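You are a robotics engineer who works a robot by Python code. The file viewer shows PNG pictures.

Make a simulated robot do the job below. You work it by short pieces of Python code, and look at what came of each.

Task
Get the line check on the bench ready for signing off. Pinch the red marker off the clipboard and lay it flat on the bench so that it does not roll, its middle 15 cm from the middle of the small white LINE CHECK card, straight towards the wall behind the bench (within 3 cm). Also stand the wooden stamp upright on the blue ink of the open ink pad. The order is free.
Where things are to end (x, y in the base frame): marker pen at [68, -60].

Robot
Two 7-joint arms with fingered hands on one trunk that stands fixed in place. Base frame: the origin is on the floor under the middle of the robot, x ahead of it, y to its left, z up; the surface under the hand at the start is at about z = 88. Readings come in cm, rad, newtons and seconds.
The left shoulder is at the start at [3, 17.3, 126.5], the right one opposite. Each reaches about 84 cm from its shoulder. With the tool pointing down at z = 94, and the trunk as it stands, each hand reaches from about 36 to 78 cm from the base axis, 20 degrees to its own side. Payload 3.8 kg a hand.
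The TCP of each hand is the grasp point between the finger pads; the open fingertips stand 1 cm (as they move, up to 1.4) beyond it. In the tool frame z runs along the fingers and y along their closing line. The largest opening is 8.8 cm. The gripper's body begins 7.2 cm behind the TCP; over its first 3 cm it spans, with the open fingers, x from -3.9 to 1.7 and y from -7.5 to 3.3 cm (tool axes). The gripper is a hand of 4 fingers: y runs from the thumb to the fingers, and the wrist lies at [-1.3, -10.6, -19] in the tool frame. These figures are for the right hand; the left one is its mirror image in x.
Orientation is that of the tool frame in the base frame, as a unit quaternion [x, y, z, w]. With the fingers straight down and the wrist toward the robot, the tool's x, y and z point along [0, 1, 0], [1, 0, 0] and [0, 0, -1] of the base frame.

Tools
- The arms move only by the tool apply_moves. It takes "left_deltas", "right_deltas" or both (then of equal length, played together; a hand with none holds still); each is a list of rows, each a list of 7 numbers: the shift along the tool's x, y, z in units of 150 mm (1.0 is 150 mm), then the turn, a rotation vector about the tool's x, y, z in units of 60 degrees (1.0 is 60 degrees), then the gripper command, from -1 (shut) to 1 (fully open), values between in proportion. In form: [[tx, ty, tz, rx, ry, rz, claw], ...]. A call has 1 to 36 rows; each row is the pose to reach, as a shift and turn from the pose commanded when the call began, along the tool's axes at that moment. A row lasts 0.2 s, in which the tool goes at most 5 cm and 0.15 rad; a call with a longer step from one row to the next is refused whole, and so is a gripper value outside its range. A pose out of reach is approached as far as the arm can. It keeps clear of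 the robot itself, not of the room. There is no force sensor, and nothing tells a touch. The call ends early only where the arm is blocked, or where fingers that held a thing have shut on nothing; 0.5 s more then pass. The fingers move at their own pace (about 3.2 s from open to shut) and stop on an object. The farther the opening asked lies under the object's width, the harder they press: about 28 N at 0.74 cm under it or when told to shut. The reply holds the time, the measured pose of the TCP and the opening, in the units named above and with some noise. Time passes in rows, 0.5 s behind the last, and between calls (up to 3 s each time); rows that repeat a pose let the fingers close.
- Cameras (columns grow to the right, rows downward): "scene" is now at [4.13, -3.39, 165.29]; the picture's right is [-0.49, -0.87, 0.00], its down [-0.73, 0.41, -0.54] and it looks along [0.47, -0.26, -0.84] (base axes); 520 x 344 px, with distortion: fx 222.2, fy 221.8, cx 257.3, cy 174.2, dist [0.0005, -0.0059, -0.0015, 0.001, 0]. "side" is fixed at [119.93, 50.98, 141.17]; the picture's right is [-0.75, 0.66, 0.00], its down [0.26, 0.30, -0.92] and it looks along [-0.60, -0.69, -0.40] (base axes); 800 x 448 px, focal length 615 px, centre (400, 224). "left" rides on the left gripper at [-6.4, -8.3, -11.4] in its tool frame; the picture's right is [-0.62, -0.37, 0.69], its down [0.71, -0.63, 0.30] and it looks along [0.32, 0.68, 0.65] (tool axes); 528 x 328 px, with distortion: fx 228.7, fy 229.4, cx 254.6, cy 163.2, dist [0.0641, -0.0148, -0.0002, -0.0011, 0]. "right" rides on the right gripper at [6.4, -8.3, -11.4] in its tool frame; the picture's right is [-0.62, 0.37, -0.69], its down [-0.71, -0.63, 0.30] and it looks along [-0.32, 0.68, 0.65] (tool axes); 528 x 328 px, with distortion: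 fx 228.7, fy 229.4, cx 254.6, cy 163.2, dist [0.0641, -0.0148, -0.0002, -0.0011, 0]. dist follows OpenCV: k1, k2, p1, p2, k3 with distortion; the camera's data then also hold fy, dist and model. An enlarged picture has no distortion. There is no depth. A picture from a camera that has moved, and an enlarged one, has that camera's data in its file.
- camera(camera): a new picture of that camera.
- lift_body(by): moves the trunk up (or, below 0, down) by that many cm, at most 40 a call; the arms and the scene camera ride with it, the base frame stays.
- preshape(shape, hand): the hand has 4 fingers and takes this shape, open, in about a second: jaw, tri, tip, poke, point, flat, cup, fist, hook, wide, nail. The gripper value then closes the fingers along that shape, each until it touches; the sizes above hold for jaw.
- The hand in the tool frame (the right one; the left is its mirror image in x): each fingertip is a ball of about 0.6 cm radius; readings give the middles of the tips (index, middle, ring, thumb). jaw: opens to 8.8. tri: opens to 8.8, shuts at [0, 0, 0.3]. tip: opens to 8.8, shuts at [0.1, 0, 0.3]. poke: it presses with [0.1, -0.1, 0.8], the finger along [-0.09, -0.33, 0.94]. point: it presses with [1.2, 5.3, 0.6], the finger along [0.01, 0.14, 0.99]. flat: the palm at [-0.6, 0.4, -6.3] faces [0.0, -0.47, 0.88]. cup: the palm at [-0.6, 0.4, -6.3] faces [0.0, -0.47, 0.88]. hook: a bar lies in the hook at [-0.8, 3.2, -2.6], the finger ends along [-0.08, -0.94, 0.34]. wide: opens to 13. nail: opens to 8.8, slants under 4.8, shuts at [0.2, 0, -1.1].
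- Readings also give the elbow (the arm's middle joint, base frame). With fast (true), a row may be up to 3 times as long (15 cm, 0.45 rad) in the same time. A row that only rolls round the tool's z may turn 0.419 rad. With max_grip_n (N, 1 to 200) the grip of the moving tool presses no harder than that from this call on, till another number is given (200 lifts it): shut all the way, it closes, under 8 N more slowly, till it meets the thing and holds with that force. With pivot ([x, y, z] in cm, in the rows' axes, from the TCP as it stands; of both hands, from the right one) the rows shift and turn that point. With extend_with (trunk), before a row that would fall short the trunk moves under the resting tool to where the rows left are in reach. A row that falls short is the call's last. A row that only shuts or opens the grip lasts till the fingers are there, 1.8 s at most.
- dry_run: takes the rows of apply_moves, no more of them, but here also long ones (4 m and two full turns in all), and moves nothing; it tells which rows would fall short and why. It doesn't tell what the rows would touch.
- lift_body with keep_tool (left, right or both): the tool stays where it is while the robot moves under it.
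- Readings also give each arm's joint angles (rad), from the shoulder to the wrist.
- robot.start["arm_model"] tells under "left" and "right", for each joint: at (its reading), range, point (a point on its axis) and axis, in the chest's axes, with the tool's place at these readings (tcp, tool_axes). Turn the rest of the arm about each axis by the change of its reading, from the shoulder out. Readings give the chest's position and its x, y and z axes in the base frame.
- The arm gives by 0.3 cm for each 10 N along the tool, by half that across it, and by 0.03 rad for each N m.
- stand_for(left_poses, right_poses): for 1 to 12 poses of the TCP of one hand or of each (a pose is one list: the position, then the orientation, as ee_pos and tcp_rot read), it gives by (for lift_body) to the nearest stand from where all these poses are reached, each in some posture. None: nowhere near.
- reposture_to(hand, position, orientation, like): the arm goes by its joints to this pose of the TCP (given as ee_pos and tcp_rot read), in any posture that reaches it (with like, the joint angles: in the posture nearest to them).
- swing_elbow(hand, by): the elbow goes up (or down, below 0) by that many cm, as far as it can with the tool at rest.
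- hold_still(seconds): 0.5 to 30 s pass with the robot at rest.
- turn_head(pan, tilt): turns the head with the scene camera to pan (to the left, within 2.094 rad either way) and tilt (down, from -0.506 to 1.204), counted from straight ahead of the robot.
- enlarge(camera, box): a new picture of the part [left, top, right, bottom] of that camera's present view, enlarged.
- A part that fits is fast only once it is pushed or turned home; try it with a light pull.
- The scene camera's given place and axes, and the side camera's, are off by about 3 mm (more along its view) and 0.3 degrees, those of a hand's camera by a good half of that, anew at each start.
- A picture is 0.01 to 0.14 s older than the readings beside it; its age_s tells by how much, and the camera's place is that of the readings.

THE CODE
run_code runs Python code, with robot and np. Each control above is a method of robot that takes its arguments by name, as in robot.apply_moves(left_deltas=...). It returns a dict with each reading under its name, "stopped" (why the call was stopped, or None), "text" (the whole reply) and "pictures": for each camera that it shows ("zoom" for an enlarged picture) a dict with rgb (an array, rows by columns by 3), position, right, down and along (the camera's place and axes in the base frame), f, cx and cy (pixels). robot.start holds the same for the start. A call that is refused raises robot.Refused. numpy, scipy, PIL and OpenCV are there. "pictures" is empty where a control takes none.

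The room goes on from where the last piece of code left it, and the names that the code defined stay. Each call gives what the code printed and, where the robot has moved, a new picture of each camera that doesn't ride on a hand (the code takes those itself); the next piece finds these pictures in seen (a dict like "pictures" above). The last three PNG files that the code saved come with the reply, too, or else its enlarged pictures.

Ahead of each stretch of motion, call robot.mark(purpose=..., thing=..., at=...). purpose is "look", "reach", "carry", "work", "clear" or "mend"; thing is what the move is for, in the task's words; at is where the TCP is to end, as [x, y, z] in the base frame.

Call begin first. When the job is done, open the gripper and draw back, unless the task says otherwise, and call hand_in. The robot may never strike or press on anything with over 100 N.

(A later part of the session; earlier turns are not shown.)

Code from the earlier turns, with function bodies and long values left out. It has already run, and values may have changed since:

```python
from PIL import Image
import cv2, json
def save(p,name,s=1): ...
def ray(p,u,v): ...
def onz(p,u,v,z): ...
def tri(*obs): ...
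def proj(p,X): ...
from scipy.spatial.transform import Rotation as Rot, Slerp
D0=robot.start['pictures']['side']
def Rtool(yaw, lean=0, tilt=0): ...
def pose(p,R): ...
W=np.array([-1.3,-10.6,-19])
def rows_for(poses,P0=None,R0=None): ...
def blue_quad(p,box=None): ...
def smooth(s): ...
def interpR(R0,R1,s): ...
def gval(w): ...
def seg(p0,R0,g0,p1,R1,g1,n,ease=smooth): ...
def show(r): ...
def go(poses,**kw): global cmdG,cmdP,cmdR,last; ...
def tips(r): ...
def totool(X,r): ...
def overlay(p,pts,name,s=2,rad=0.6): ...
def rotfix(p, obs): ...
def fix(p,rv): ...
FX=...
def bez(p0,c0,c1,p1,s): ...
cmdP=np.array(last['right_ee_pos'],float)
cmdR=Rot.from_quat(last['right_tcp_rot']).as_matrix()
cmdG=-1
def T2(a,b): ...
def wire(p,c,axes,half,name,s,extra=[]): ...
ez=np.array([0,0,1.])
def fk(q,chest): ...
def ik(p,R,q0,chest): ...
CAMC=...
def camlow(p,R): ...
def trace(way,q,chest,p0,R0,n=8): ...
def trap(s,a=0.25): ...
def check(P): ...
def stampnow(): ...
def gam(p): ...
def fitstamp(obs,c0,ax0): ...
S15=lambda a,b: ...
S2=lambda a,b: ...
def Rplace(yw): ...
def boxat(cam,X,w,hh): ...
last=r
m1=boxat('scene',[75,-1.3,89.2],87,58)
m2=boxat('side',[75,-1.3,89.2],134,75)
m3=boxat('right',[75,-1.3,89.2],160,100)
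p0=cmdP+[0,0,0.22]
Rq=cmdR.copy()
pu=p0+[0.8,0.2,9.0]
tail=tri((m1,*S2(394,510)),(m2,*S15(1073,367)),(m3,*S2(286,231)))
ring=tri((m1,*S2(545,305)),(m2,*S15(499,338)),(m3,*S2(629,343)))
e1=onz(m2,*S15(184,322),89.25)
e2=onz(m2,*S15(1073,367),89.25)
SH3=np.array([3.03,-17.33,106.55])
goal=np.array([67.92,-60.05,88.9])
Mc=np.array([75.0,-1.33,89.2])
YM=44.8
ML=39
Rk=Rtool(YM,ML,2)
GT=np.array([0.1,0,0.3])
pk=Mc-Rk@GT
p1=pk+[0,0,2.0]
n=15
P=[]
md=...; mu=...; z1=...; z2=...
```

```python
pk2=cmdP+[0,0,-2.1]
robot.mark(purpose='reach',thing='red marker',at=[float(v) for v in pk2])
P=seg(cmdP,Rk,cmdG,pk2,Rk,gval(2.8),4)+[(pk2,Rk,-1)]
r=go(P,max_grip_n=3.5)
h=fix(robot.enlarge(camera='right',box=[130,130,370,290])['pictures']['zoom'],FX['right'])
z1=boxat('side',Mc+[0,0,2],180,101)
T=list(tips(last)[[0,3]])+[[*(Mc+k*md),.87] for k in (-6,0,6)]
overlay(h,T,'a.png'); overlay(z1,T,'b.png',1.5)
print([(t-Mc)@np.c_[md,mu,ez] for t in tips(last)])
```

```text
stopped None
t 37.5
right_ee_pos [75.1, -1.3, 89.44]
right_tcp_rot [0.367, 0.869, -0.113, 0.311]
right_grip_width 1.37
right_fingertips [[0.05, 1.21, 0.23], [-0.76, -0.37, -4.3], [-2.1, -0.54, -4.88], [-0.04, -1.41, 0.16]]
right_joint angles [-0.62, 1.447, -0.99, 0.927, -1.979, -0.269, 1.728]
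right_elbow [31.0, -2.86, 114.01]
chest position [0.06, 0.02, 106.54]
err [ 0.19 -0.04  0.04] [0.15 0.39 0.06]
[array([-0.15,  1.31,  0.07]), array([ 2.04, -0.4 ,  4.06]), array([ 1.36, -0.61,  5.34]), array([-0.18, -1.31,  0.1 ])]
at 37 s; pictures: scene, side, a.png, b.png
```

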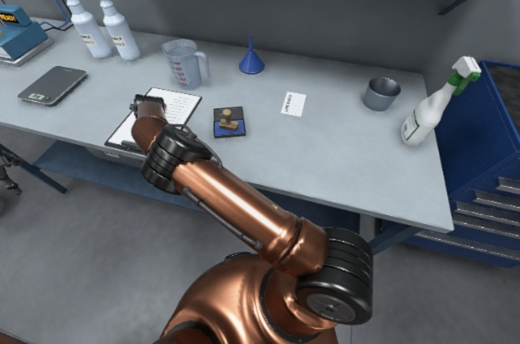

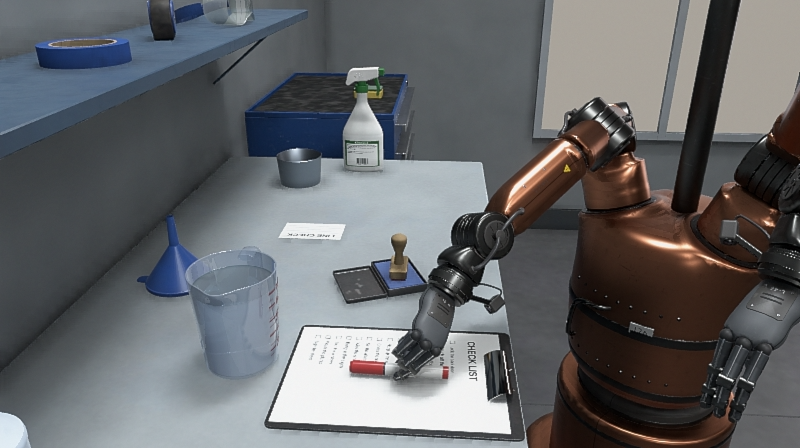

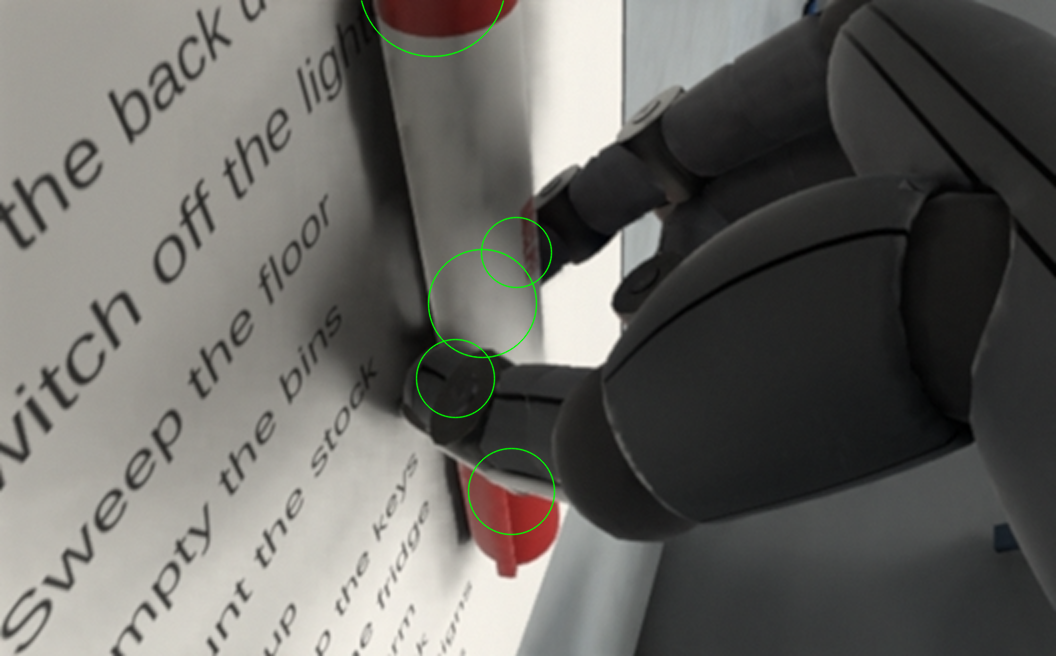

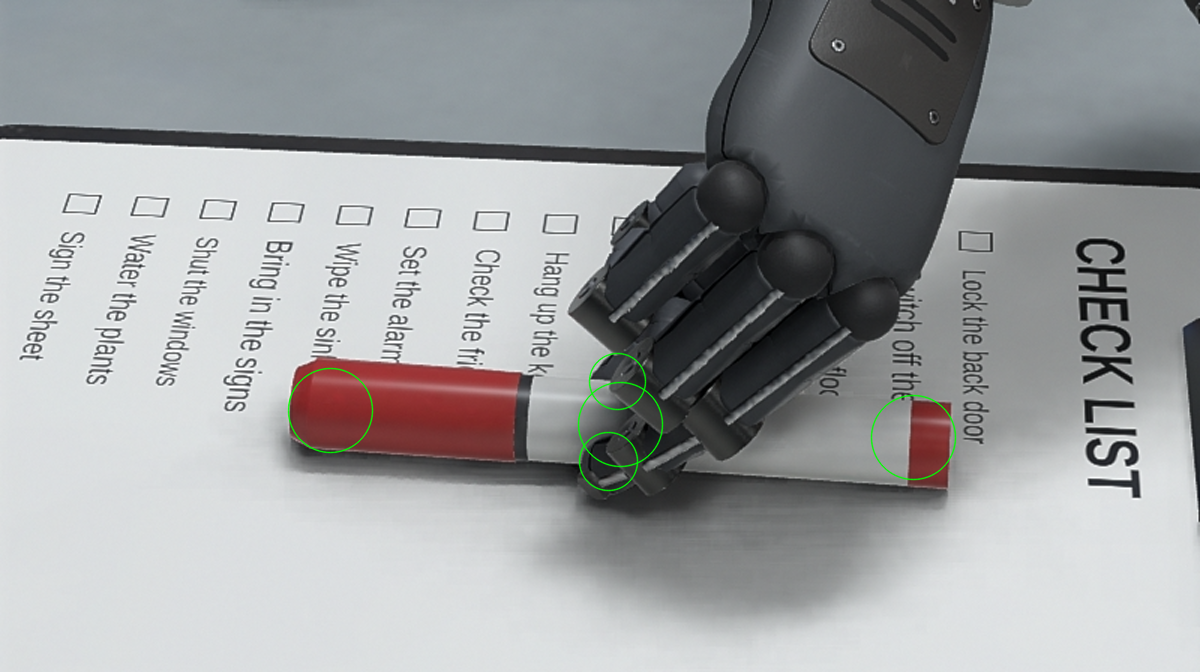

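```python
r_k=last; Mt=totool(Mc,r_k); Mdt=Rot.from_quat(r_k['right_tcp_rot']).as_matrix().T@md
def markernow():
    Rm=Rot.from_quat(last['right_tcp_rot']).as_matrix(); return np.array(last['right_ee_pos'])+Rm@Mt,Rm@Mdt
robot.mark(purpose='carry',thing='red marker',at=[67.9,-59.9,89.1])
P=[(cmdP+[0,0,dz],Rk,-1) for dz in (0.3,1.0,1.8,2.6,3.2)]
r=go(P)
c,d=markernow()
h=fix(robot.enlarge(camera='right',box=[130,130,370,290])['pictures']['zoom'],FX['right'])
z1=boxat('side',c+[0,0,1],180,101)
T=list(tips(last)[[0,3]])+[[*(c+k*d),.87] for k in (-6,0,6)]
overlay(h,T,'a.png'); overlay(z1,T,'b.png',1.5)
```

```text
stopped None
t 38.9
right_ee_pos [75.1, -1.26, 92.67]
right_tcp_rot [0.367, 0.869, -0.113, 0.312]
right_grip_width 1.17
right_fingertips [[0.1, 1.27, 0.43], [-0.74, -0.27, -4.48], [-2.11, -0.41, -5.11], [0.06, -1.32, 0.26]]
right_joint angles [-0.651, 1.417, -1.056, 0.927, -2.0, -0.335, 1.778]
right_elbow [30.3, -2.44, 115.4]
chest position [0.06, 0.02, 106.54]
err [ 0.19 -0.    0.07] [0.1  0.29 0.08]
at 39 s; pictures: scene, side, a.png, b.png
```

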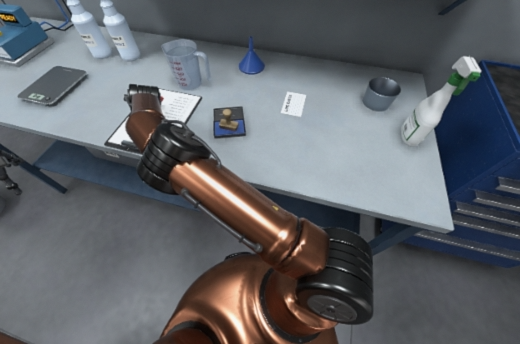

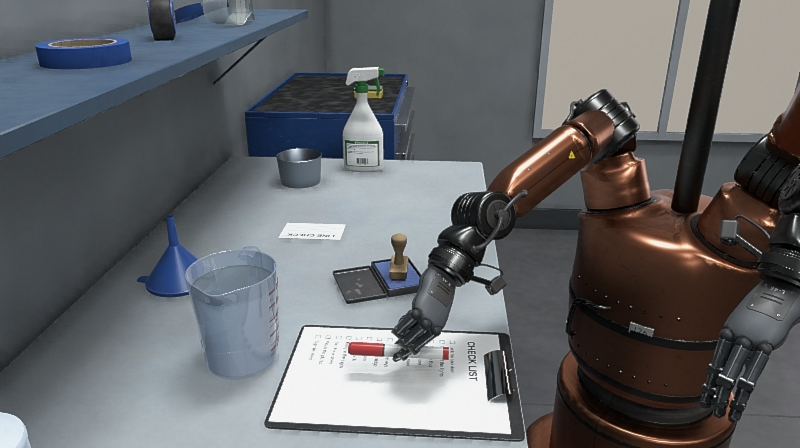

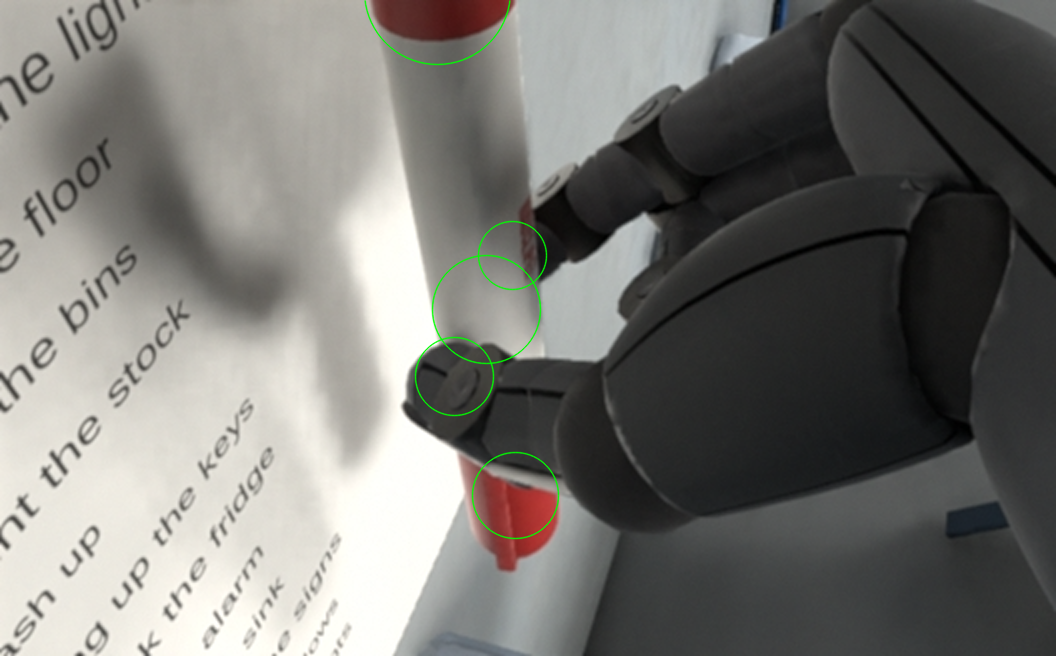

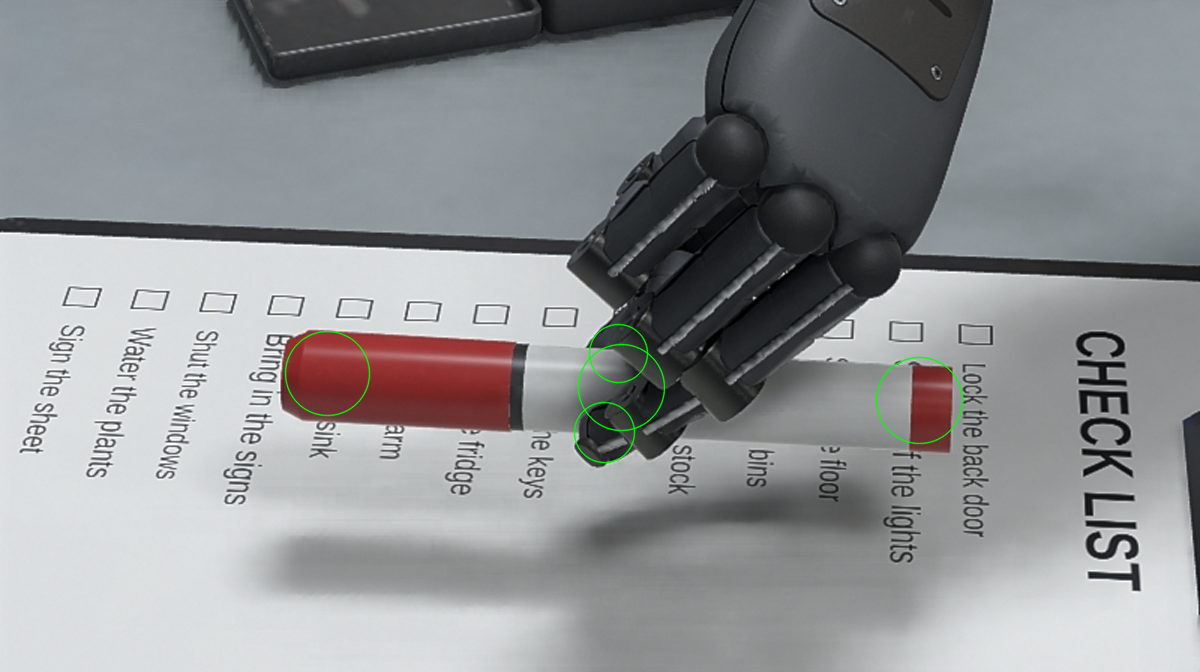

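```python
c,d=markernow(); Mt=totool(c+[0,0,-0.12]-0.1*d,last)
Rl=Rtool(9.5,ML,5); goal=np.array([67.9,-60.0,88.88]); pl=goal-Rl@Mt
p1=pl+[0,0,1.2]; n=26; P=[]; q=np.array(last['right_joint angles']); Q=[q]; ch=np.array(last['chest position'])
for i in range(1,n+1):
    s=trap(i/n,0.33)
    P.append((bez(cmdP,cmdP+[-2,-12,8.5],p1+[0,7,9],p1,s),interpR(cmdR,Rl,smooth(s)),-1))
    q,e=ik(P[-1][0],P[-1][1],q,ch); Q.append(q)
Q=np.array(Q); print(Q[::4],np.abs(np.diff(Q,axis=0)).max(0))
knob=np.array([56.95,-22.2,95.7])
clr=min(np.linalg.norm(p+CAMC@R.T-knob,axis=1).min()-1.4 for p,R,g in P)
print('camera to knob',clr,[(round(p[1]),round(camlow(p,R),1)) for p,R,g in P if -42<p[1]<-15])
print('tcp to jug axis',min(np.linalg.norm(p[:2]-[88.9,-19.4]) for p,R,g in P),'wrist',np.linalg.norm(pl+Rl@W-SH3))
if check(P) and clr>2:
    robot.mark(purpose='carry',thing='red marker',at=[float(v) for v in pl])
    r=go(P)
    c,d=markernow()
    h=fix(robot.enlarge(camera='right',box=[110,90,430,290])['pictures']['zoom'],FX['right'])
    z1=boxat('side',c+[0,0,1],150,84); z2=boxat('scene',c,87,58)
    T=list(tips(last)[[0,3]])+[[*(c+k*d),.87] for k in (-6,0,6)]
    overlay(h,T,'a.png'); overlay(z1,T,'b.png',1.5); overlay(z2,T,'c.png'); print(c,d,tips(last))
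```

```text
[[-0.65  1.42 -1.06  0.93 -2.   -0.34  1.78]
 [-0.65  1.34 -1.    1.01 -1.98 -0.3   1.67]
 [-0.57  1.12 -0.88  1.2  -1.94 -0.23  1.41]
 [-0.34  0.92 -0.77  1.3  -1.89 -0.16  1.19]
 [-0.07  0.94 -0.8   1.16 -1.86 -0.23  1.2 ]
 [ 0.18  1.11 -0.91  0.83 -1.89 -0.35  1.43]
 [ 0.32  1.23 -0.96  0.6  -1.92 -0.41  1.57]] [0.07 0.07 0.03 0.09 0.01 0.03 0.07]
camera to knob 4.246199261761642 [(-16, np.float64(100.5)), (-20, np.float64(100.9)), (-24, np.float64(101.1)), (-28, np.float64(101.2)), (-32, np.float64(101.1)), (-37, np.float64(100.8)), (-41, np.float64(100.3))]
tcp to jug axis 16.481686152847708 wrist 61.53993590456465
max step 4.280373381009838 max turn 0.05300244656991509 cam low 93.27154750778534
every row is in reach
right fingertips at the last pose, as now bent (base frame): [[69.3, -59.9, 90.3], [67.0, -57.8, 94.4], [66.8, -58.6, 95.8], [66.8, -60.4, 90.2]]
stopped None
t 44.6
right_ee_pos [68.04, -60.01, 90.5]
right_tcp_rot [0.617, 0.711, -0.184, 0.281]
right_grip_width 1.15
right_fingertips [[0.05, 1.25, 0.39], [-0.68, -0.33, -4.55], [-2.11, -0.41, -5.11], [0.06, -1.32, 0.26]]
right_joint angles [0.344, 1.243, -0.948, 0.553, -1.958, -0.415, 1.606]
right_elbow [31.64, -32.61, 109.67]
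chest position [0.06, 0.01, 106.52]
err [ 0.08 -0.07  0.06] [-0.03  0.11  0.33]
[ 67.98 -60.07  90.14] [-0.17  0.99 -0.01] [[ 69.33 -60.    90.27]
 [ 66.98 -57.82  94.42]
 [ 66.92 -58.6   95.74]
 [ 66.78 -60.35  90.15]]
at 45 s; pictures: scene, side, a.png, b.png, c.png
```

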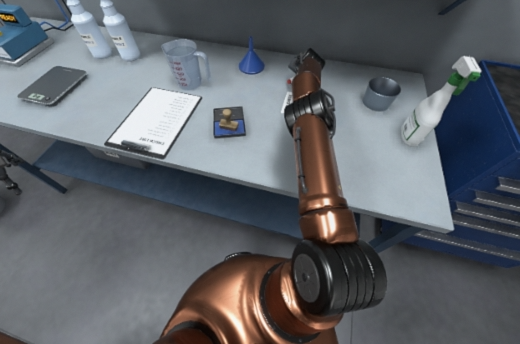

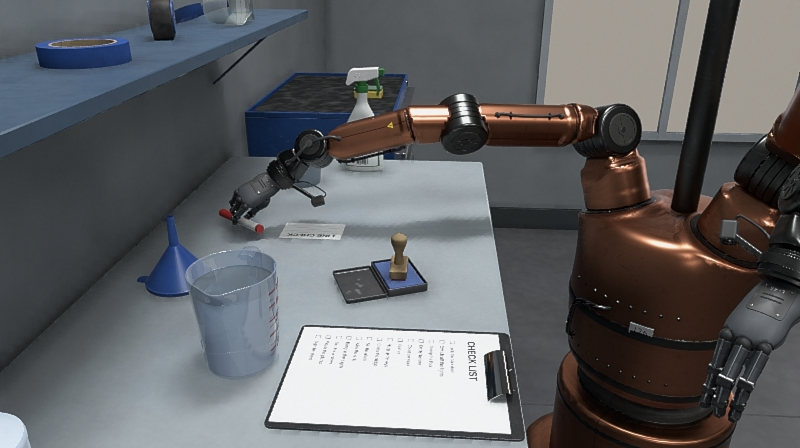

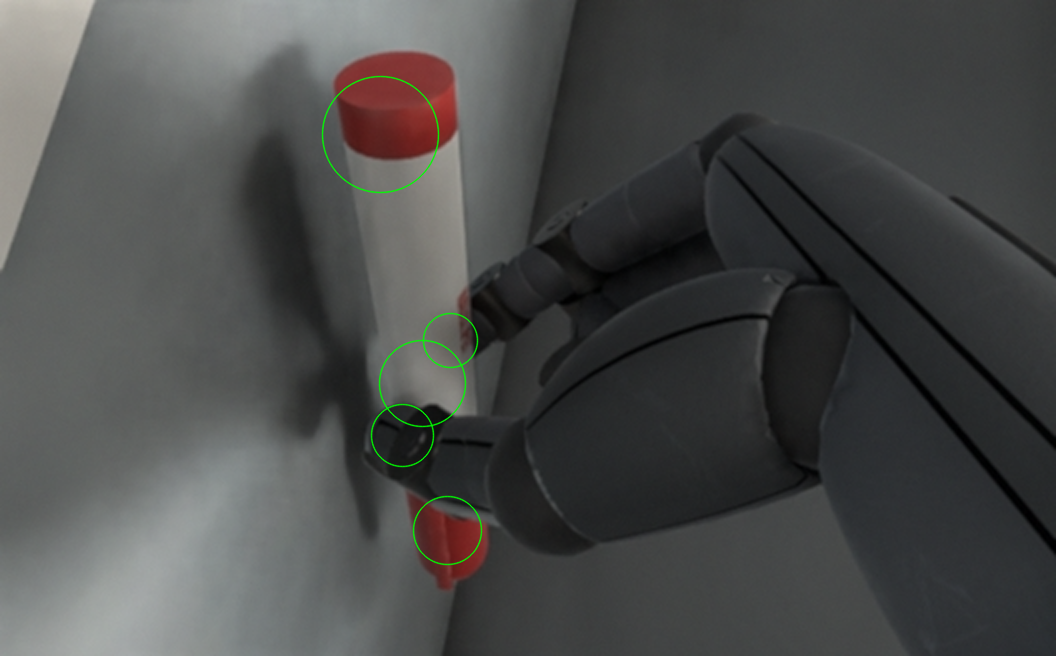

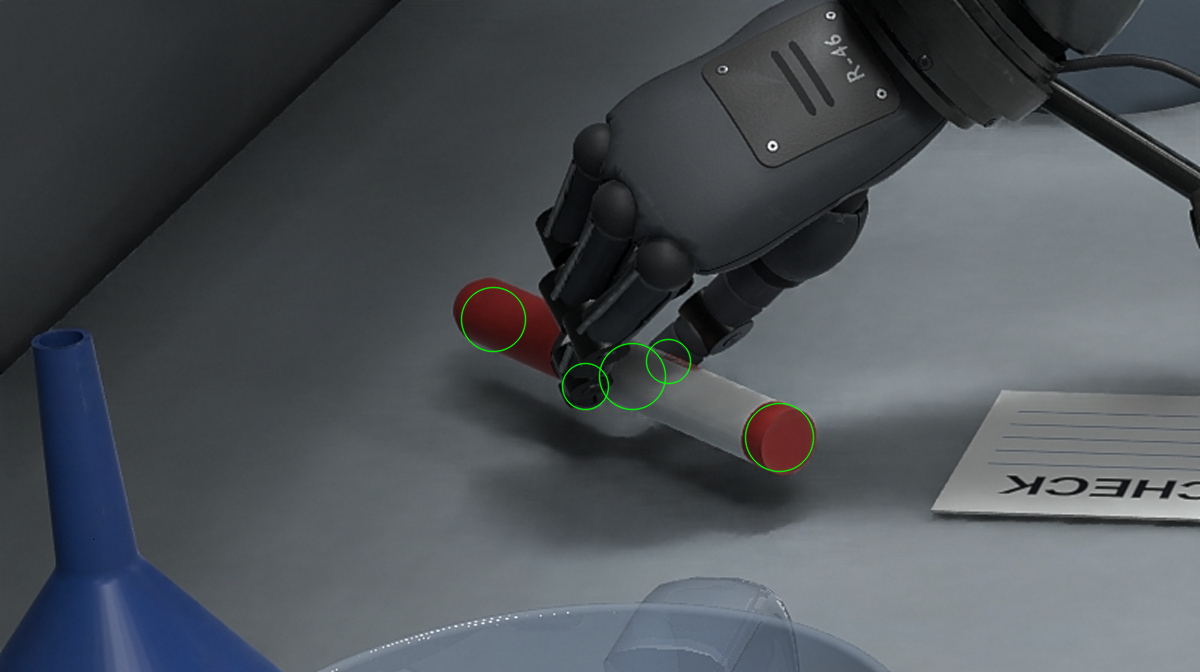

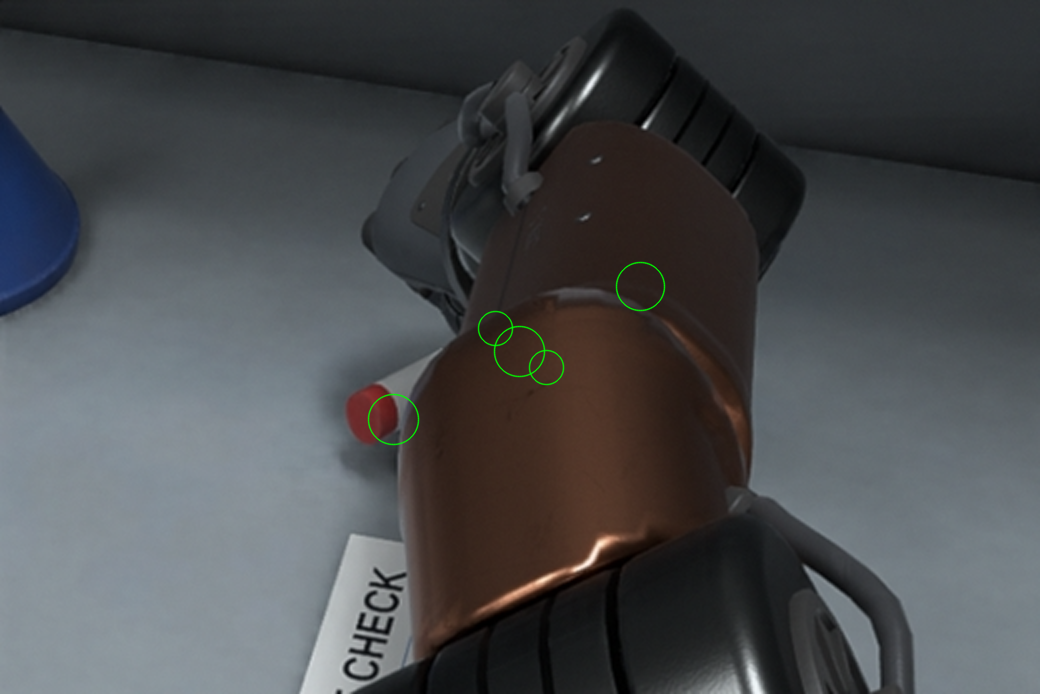

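```python
tl=tri((h,*S2(394,80)),(z1,*S15(787,440)),(z2,*S2(364,416))); print('tail',tl)
cp=tri((h,*S2(452,548)),(z1,*S15(487,313))); print('cap',cp)
print('card corner',tri((z1,*S15(931,511)),(z2,*S2(352,533))))
pl2=cmdP+[0,0,-1.38]
robot.mark(purpose='carry',thing='red marker',at=[float(v) for v in pl2])
P=[(cmdP+[0,0,-dz],Rl,-1) for dz in (0.3,0.75,1.1,1.3,1.38)]
r=go(P)
c,d=markernow()
h=fix(robot.enlarge(camera='right',box=[110,90,430,290])['pictures']['zoom'],FX['right'])
z1=boxat('side',c+[0,0,1],134,75)
Image.fromarray(cv2.resize(gam(h),None,fx=2,fy=2,interpolation=cv2.INTER_CUBIC)).save('a.png'); Image.fromarray(cv2.resize(gam(z1),None,fx=1.5,fy=1.5,interpolation=cv2.INTER_CUBIC)).save('b.png'); print(c,d,tips(last))
```

```text
tail (array([ 67.21, -53.28,  90.33]), [0.11, 0.04, 0.12])
cap (array([ 68.9 , -66.5 ,  90.25]), [0.09, 0.09])
card corner (array([ 64.49, -51.14,  88.32]), [0.0, 0.0])
stopped None
t 45.8
right_ee_pos [68.05, -60.0, 89.13]
right_tcp_rot [0.617, 0.711, -0.184, 0.281]
right_grip_width 1.14
right_fingertips [[0.05, 1.25, 0.39], [-0.68, -0.33, -4.55], [-2.11, -0.41, -5.11], [0.06, -1.32, 0.26]]
right_joint angles [0.353, 1.262, -0.929, 0.552, -1.941, -0.393, 1.578]
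right_elbow [31.21, -32.73, 109.18]
chest position [0.05, 0.02, 106.52]
err [ 0.09 -0.06  0.07] [-0.03  0.11  0.33]
[ 67.99 -60.06  88.77] [-0.17  0.99 -0.01] [[ 69.34 -59.99  88.9 ]
 [ 66.99 -57.81  93.05]
 [ 66.93 -58.59  94.37]
 [ 66.79 -60.34  88.78]]
at 46 s; pictures: scene, side, a.png, b.png
```

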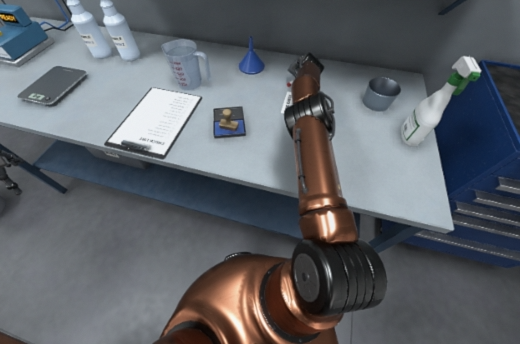

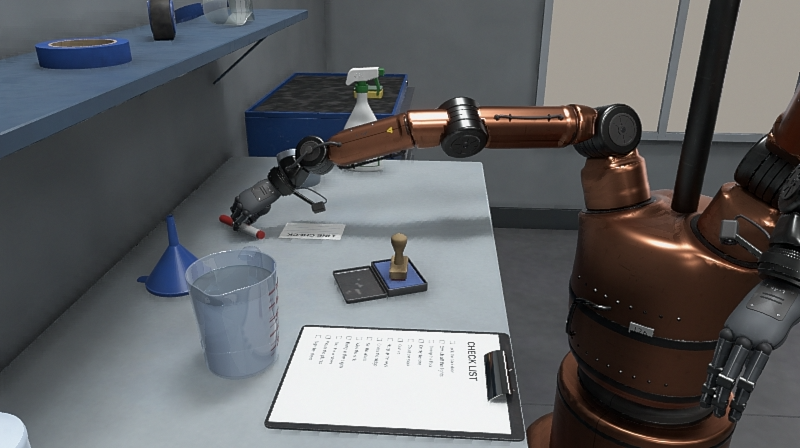

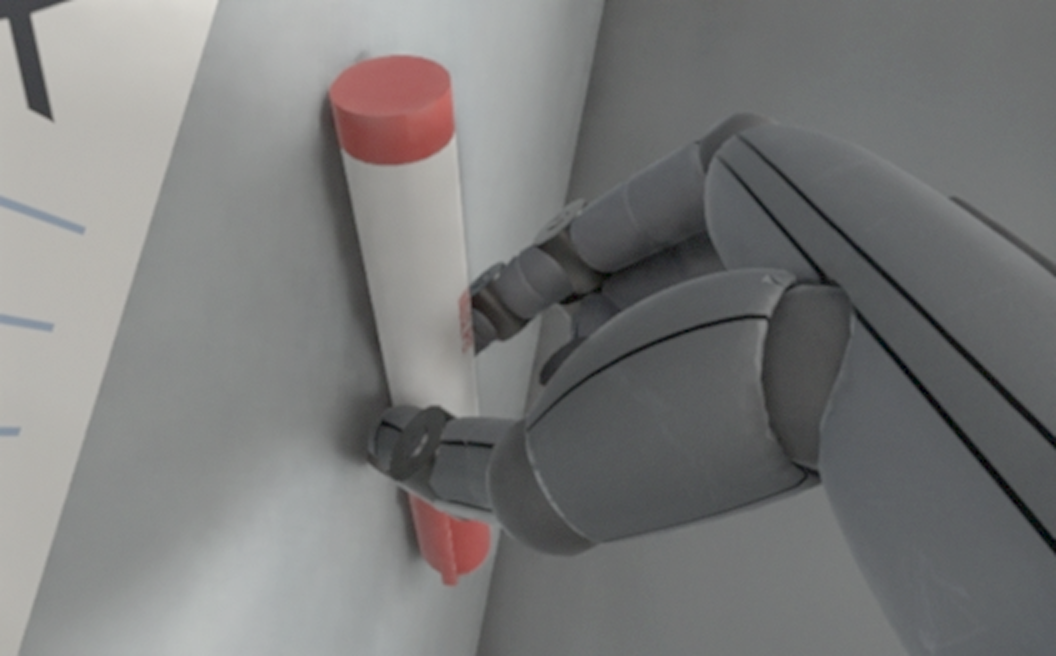

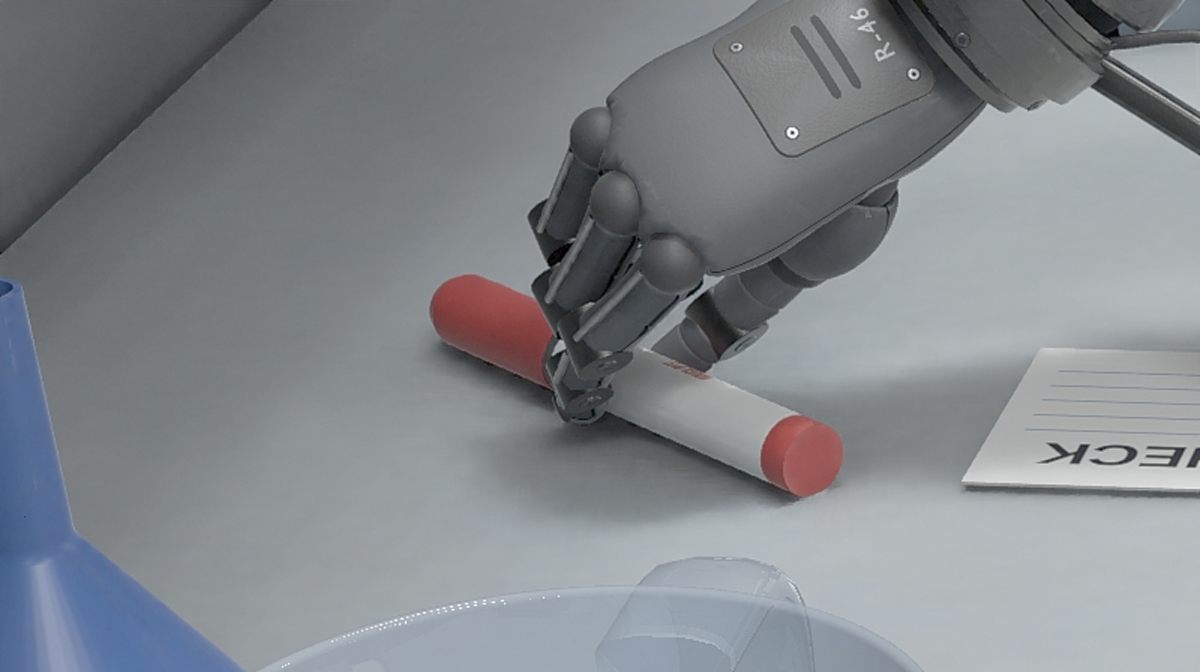

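```python
pend=cmdP+[-7,4,14]
robot.mark(purpose='clear',thing='red marker',at=[float(v) for v in pend])
P=[(cmdP.copy(),Rl,gval(w)) for w in (1.5,1.9,2.4,3.2)]
r=go(P)
h=fix(robot.enlarge(camera='right',box=[110,90,430,290])['pictures']['zoom'],FX['right'])
z1=boxat('side',c+[0,0,1],134,75); z_rel=z1
Image.fromarray(cv2.resize(gam(h),None,fx=2,fy=2,interpolation=cv2.INTER_CUBIC)).save('a.png'); Image.fromarray(cv2.resize(gam(z1),None,fx=1.5,fy=1.5,interpolation=cv2.INTER_CUBIC)).save('b.png'); print(tips(last))
```

```text
stopped None
t 47.9
right_ee_pos [68.05, -59.97, 89.17]
right_tcp_rot [0.618, 0.711, -0.185, 0.281]
right_grip_width 3.54
right_fingertips [[0.02, 2.15, 0.29], [-0.69, -0.23, -4.01], [-2.11, -0.62, -4.63], [-0.06, -2.52, 0.18]]
right_joint angles [0.353, 1.26, -0.93, 0.553, -1.943, -0.394, 1.578]
right_elbow [31.2, -32.91, 109.22]
chest position [0.05, 0.02, 106.52]
err [ 0.09 -0.03  0.11] [-0.08  0.16  0.21]
[[ 70.21 -59.77  89.11]
 [ 67.19 -58.1   92.69]
 [ 66.82 -58.88  94.03]
 [ 65.61 -60.55  88.86]]
at 48 s; pictures: scene, side, a.png, b.png
```

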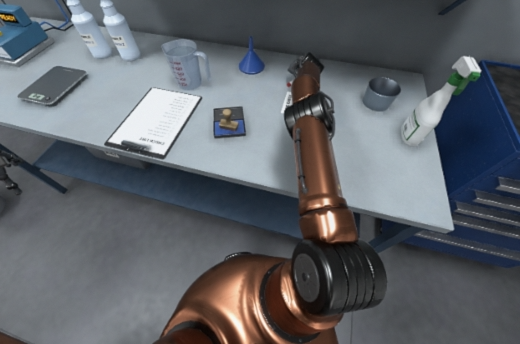

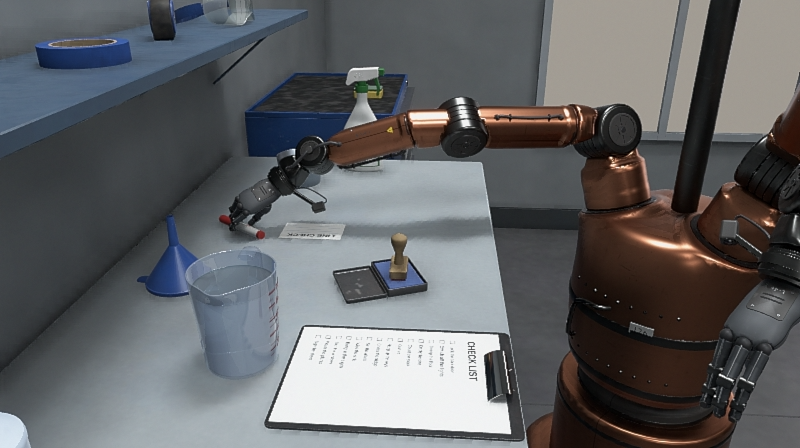

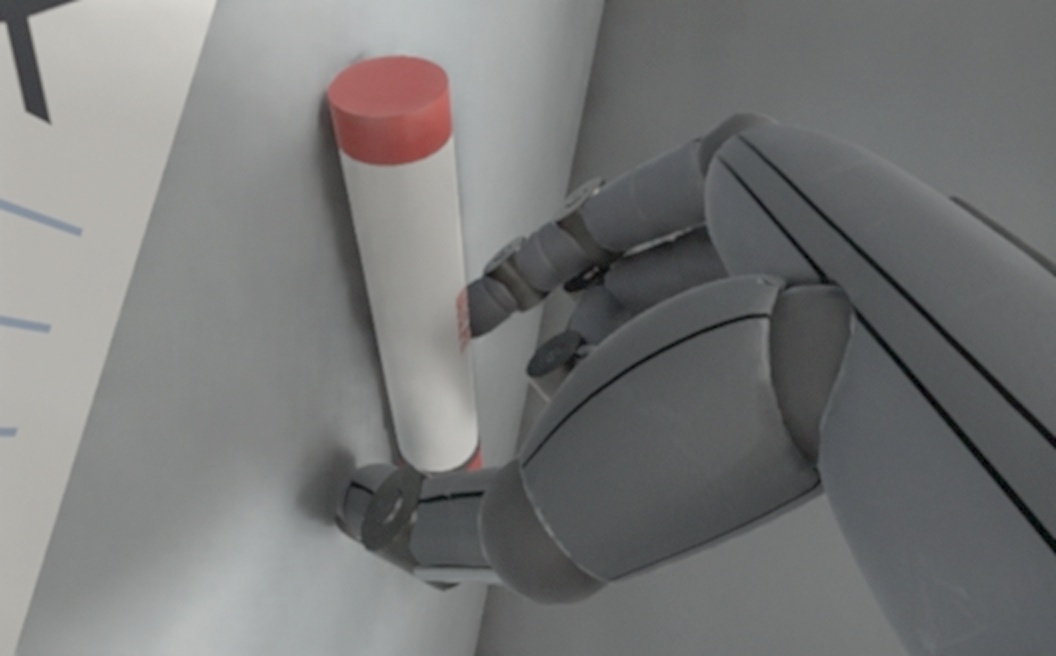

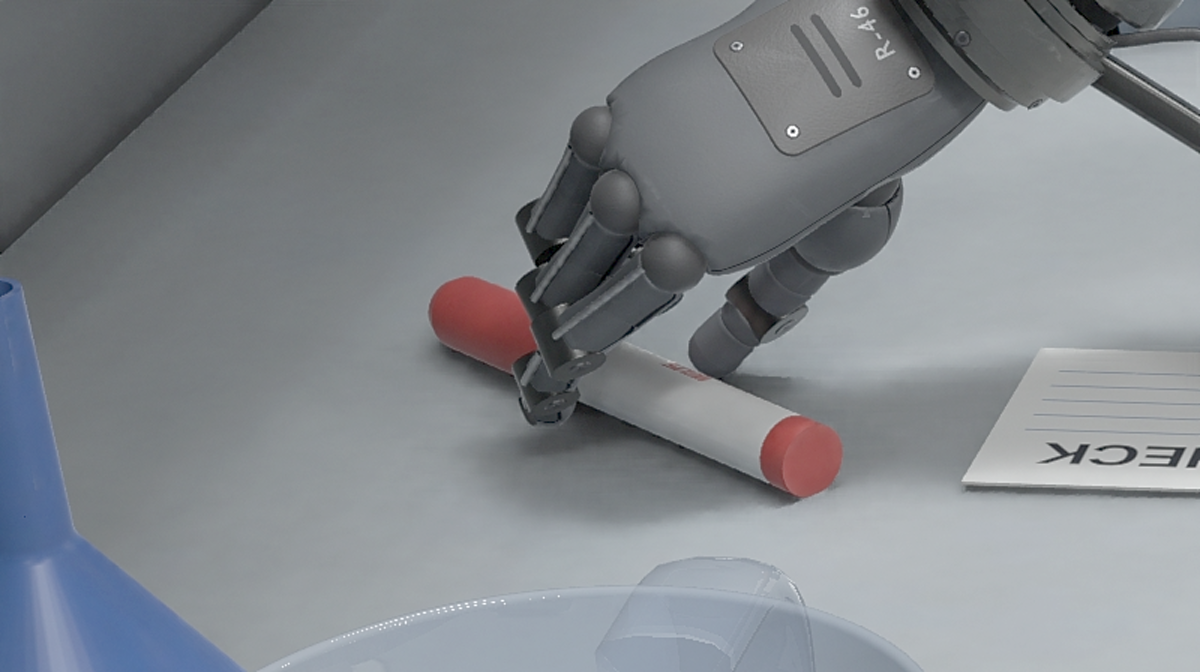

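```python
pend=cmdP+[-8,5,15]; n=11; P=[]
for i in range(1,n+1):
    s=smooth(i/n)
    P.append((bez(cmdP,cmdP+[0,0,6],cmdP+[-1.5,1.5,11],pend,s),Rl,gval(min(8.8,3.3+0.6*i))))
if check(P):
    robot.mark(purpose='clear',thing='red marker',at=[float(v) for v in pend])
    r=go(P)
    z1=boxat('side',[63,-56,89],180,101); h=boxat('right',[64,-56,88.5],330,205); z3=boxat('side',[57,-22,92],180,101)
    save(z1,'a.png',1.5); save(h,'b.png',2); save(z3,'c.png',1.5)
```

```text
max step 2.4246717836487224 max turn 0.0 cam low 92.30915378834806
every row is in reach
right fingertips at the last pose, as now bent (base frame): [[62.2, -54.8, 104.1], [59.1, -53.1, 107.7], [58.8, -53.8, 109.1], [57.5, -55.6, 103.8]]
stopped None
t 50.7
right_ee_pos [59.99, -54.93, 103.88]
right_tcp_rot [0.62, 0.709, -0.185, 0.28]
right_grip_width 8.27
right_fingertips [[0.03, 4.89, 0.26], [-0.69, -0.23, -4.01], [-2.11, -0.62, -4.63], [0.1, -5.02, 0.11]]
right_joint angles [-0.045, 0.686, -0.908, 1.312, -1.984, -0.288, 1.264]
right_elbow [25.14, -26.99, 127.97]
chest position [0.05, 0.0, 106.48]
err [ 0.03  0.01 -0.18] [ 0.01  0.13 -0.11]
at 51 s; pictures: scene, side, a.png, b.png, c.png
```

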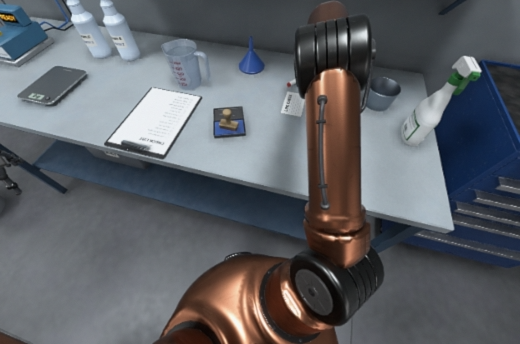

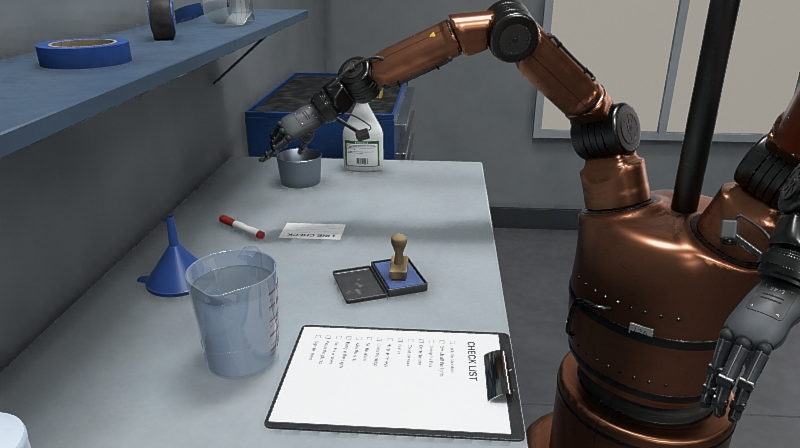

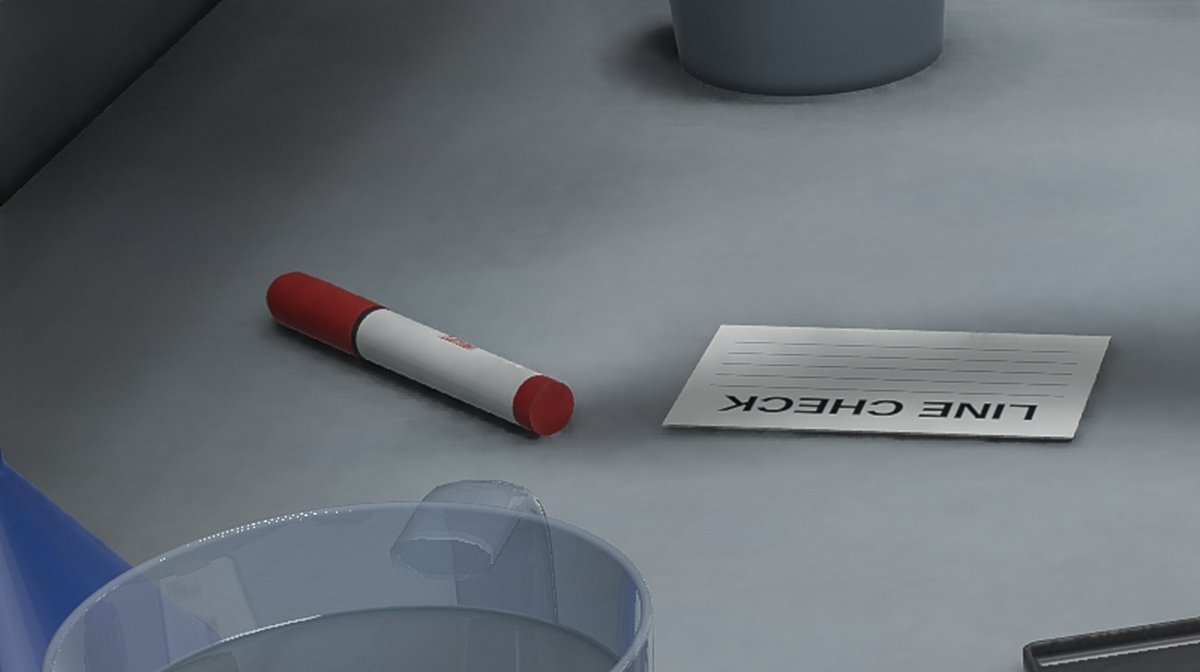

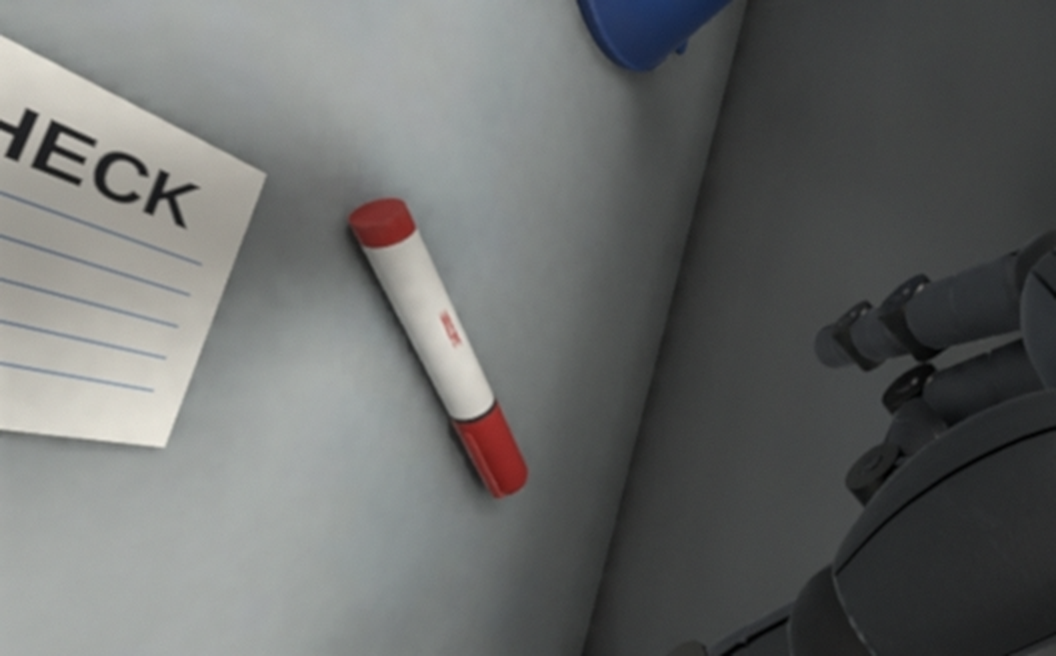

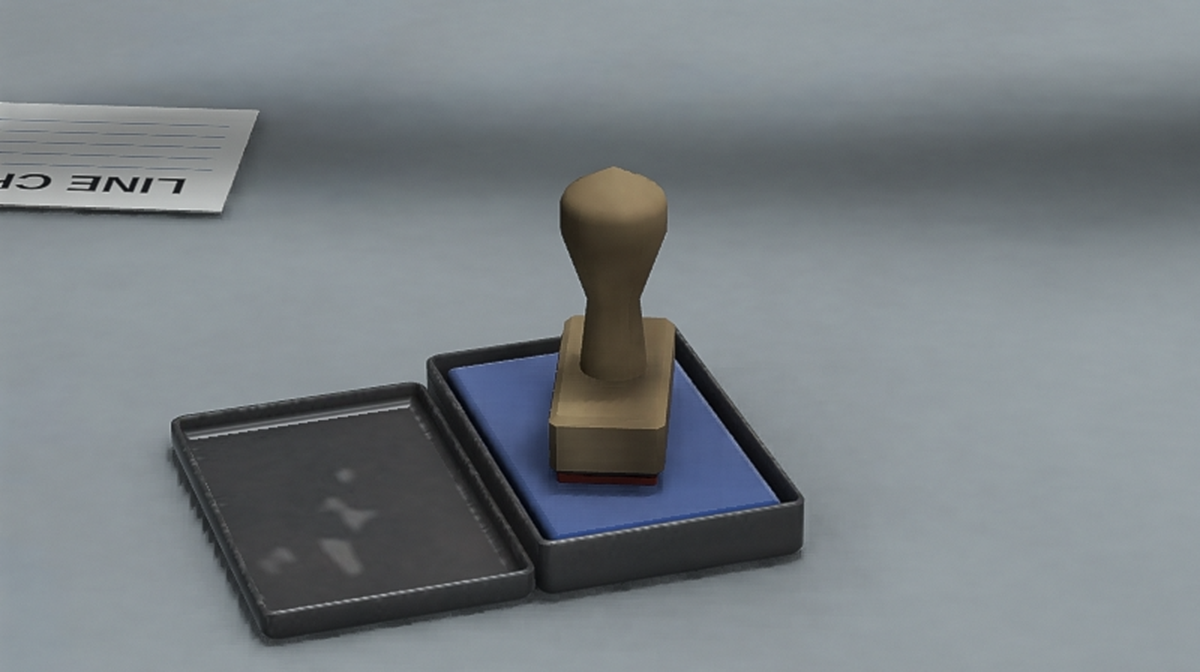

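```python
tl=tri((z1,*S15(552,408)),(h,*S2(376,210))); cp=tri((z1,*S15(288,297)),(h,*S2(511,484))); print(tl,cp)
mid=(tl[0]+cp[0])/2
card=np.mean([onz(z1,*S15(*p),88.3) for p in [(662,425),(721,324),(1111,337),(1072,437)]],0)
dv=(mid-card)[:2]; print('marker',mid,'card',card,'toward wall',dv@[.7071,-.7071],'sideways',dv@[.7071,.7071])
print('tail at release',onz(z_rel,*S15(813,460),88.87),'now',onz(z1,*S15(552,408),88.87))
now=robot.camera(camera='side')['pictures']['side']
Image.fromarray(((now['rgb'].astype(float)+D0['rgb'])/2).astype(np.uint8)).resize((1200,672)).save('a.png')
```

```text
(array([ 66.93, -53.38,  88.81]), [0.06, 0.06]) (array([ 69.1 , -66.86,  88.83]), [0.03, 0.03])
marker [ 68.01 -60.12  88.82] card [ 57.29 -49.44  88.3 ] toward wall 15.127170206554522 sideways 0.03425474620914492
tail at release [ 66.98 -53.36  88.87] now [ 66.98 -53.38  88.87]
at 51 s; pictures: a.png
```

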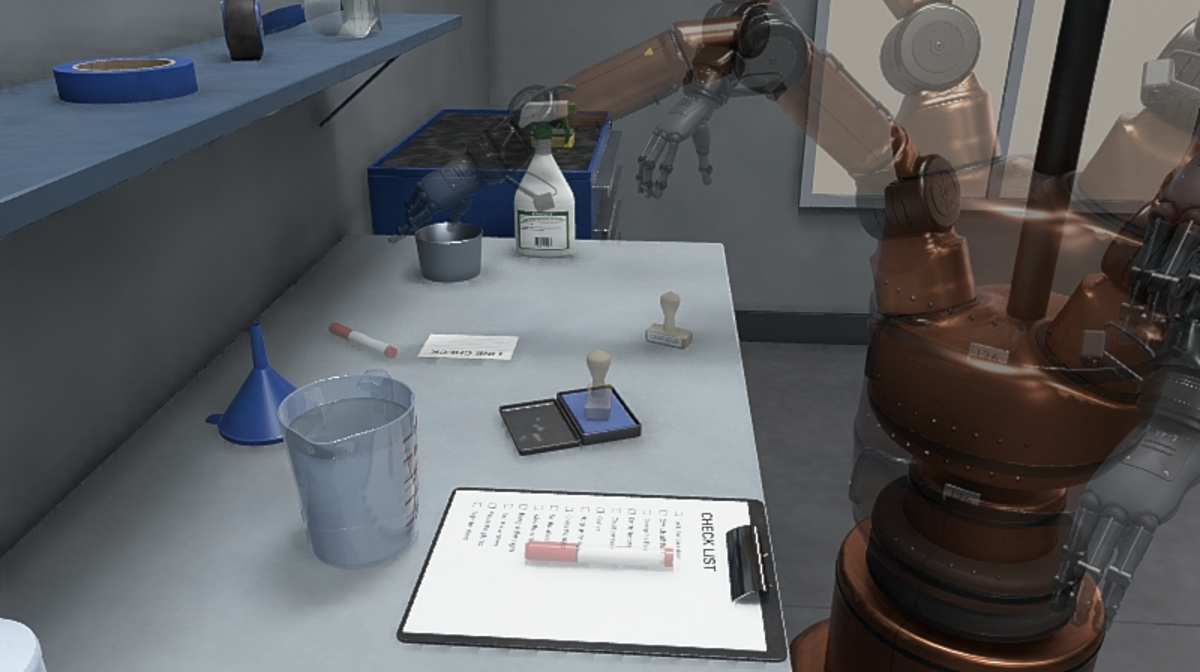

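Request:
hand_in()

```text
Handed in.
```

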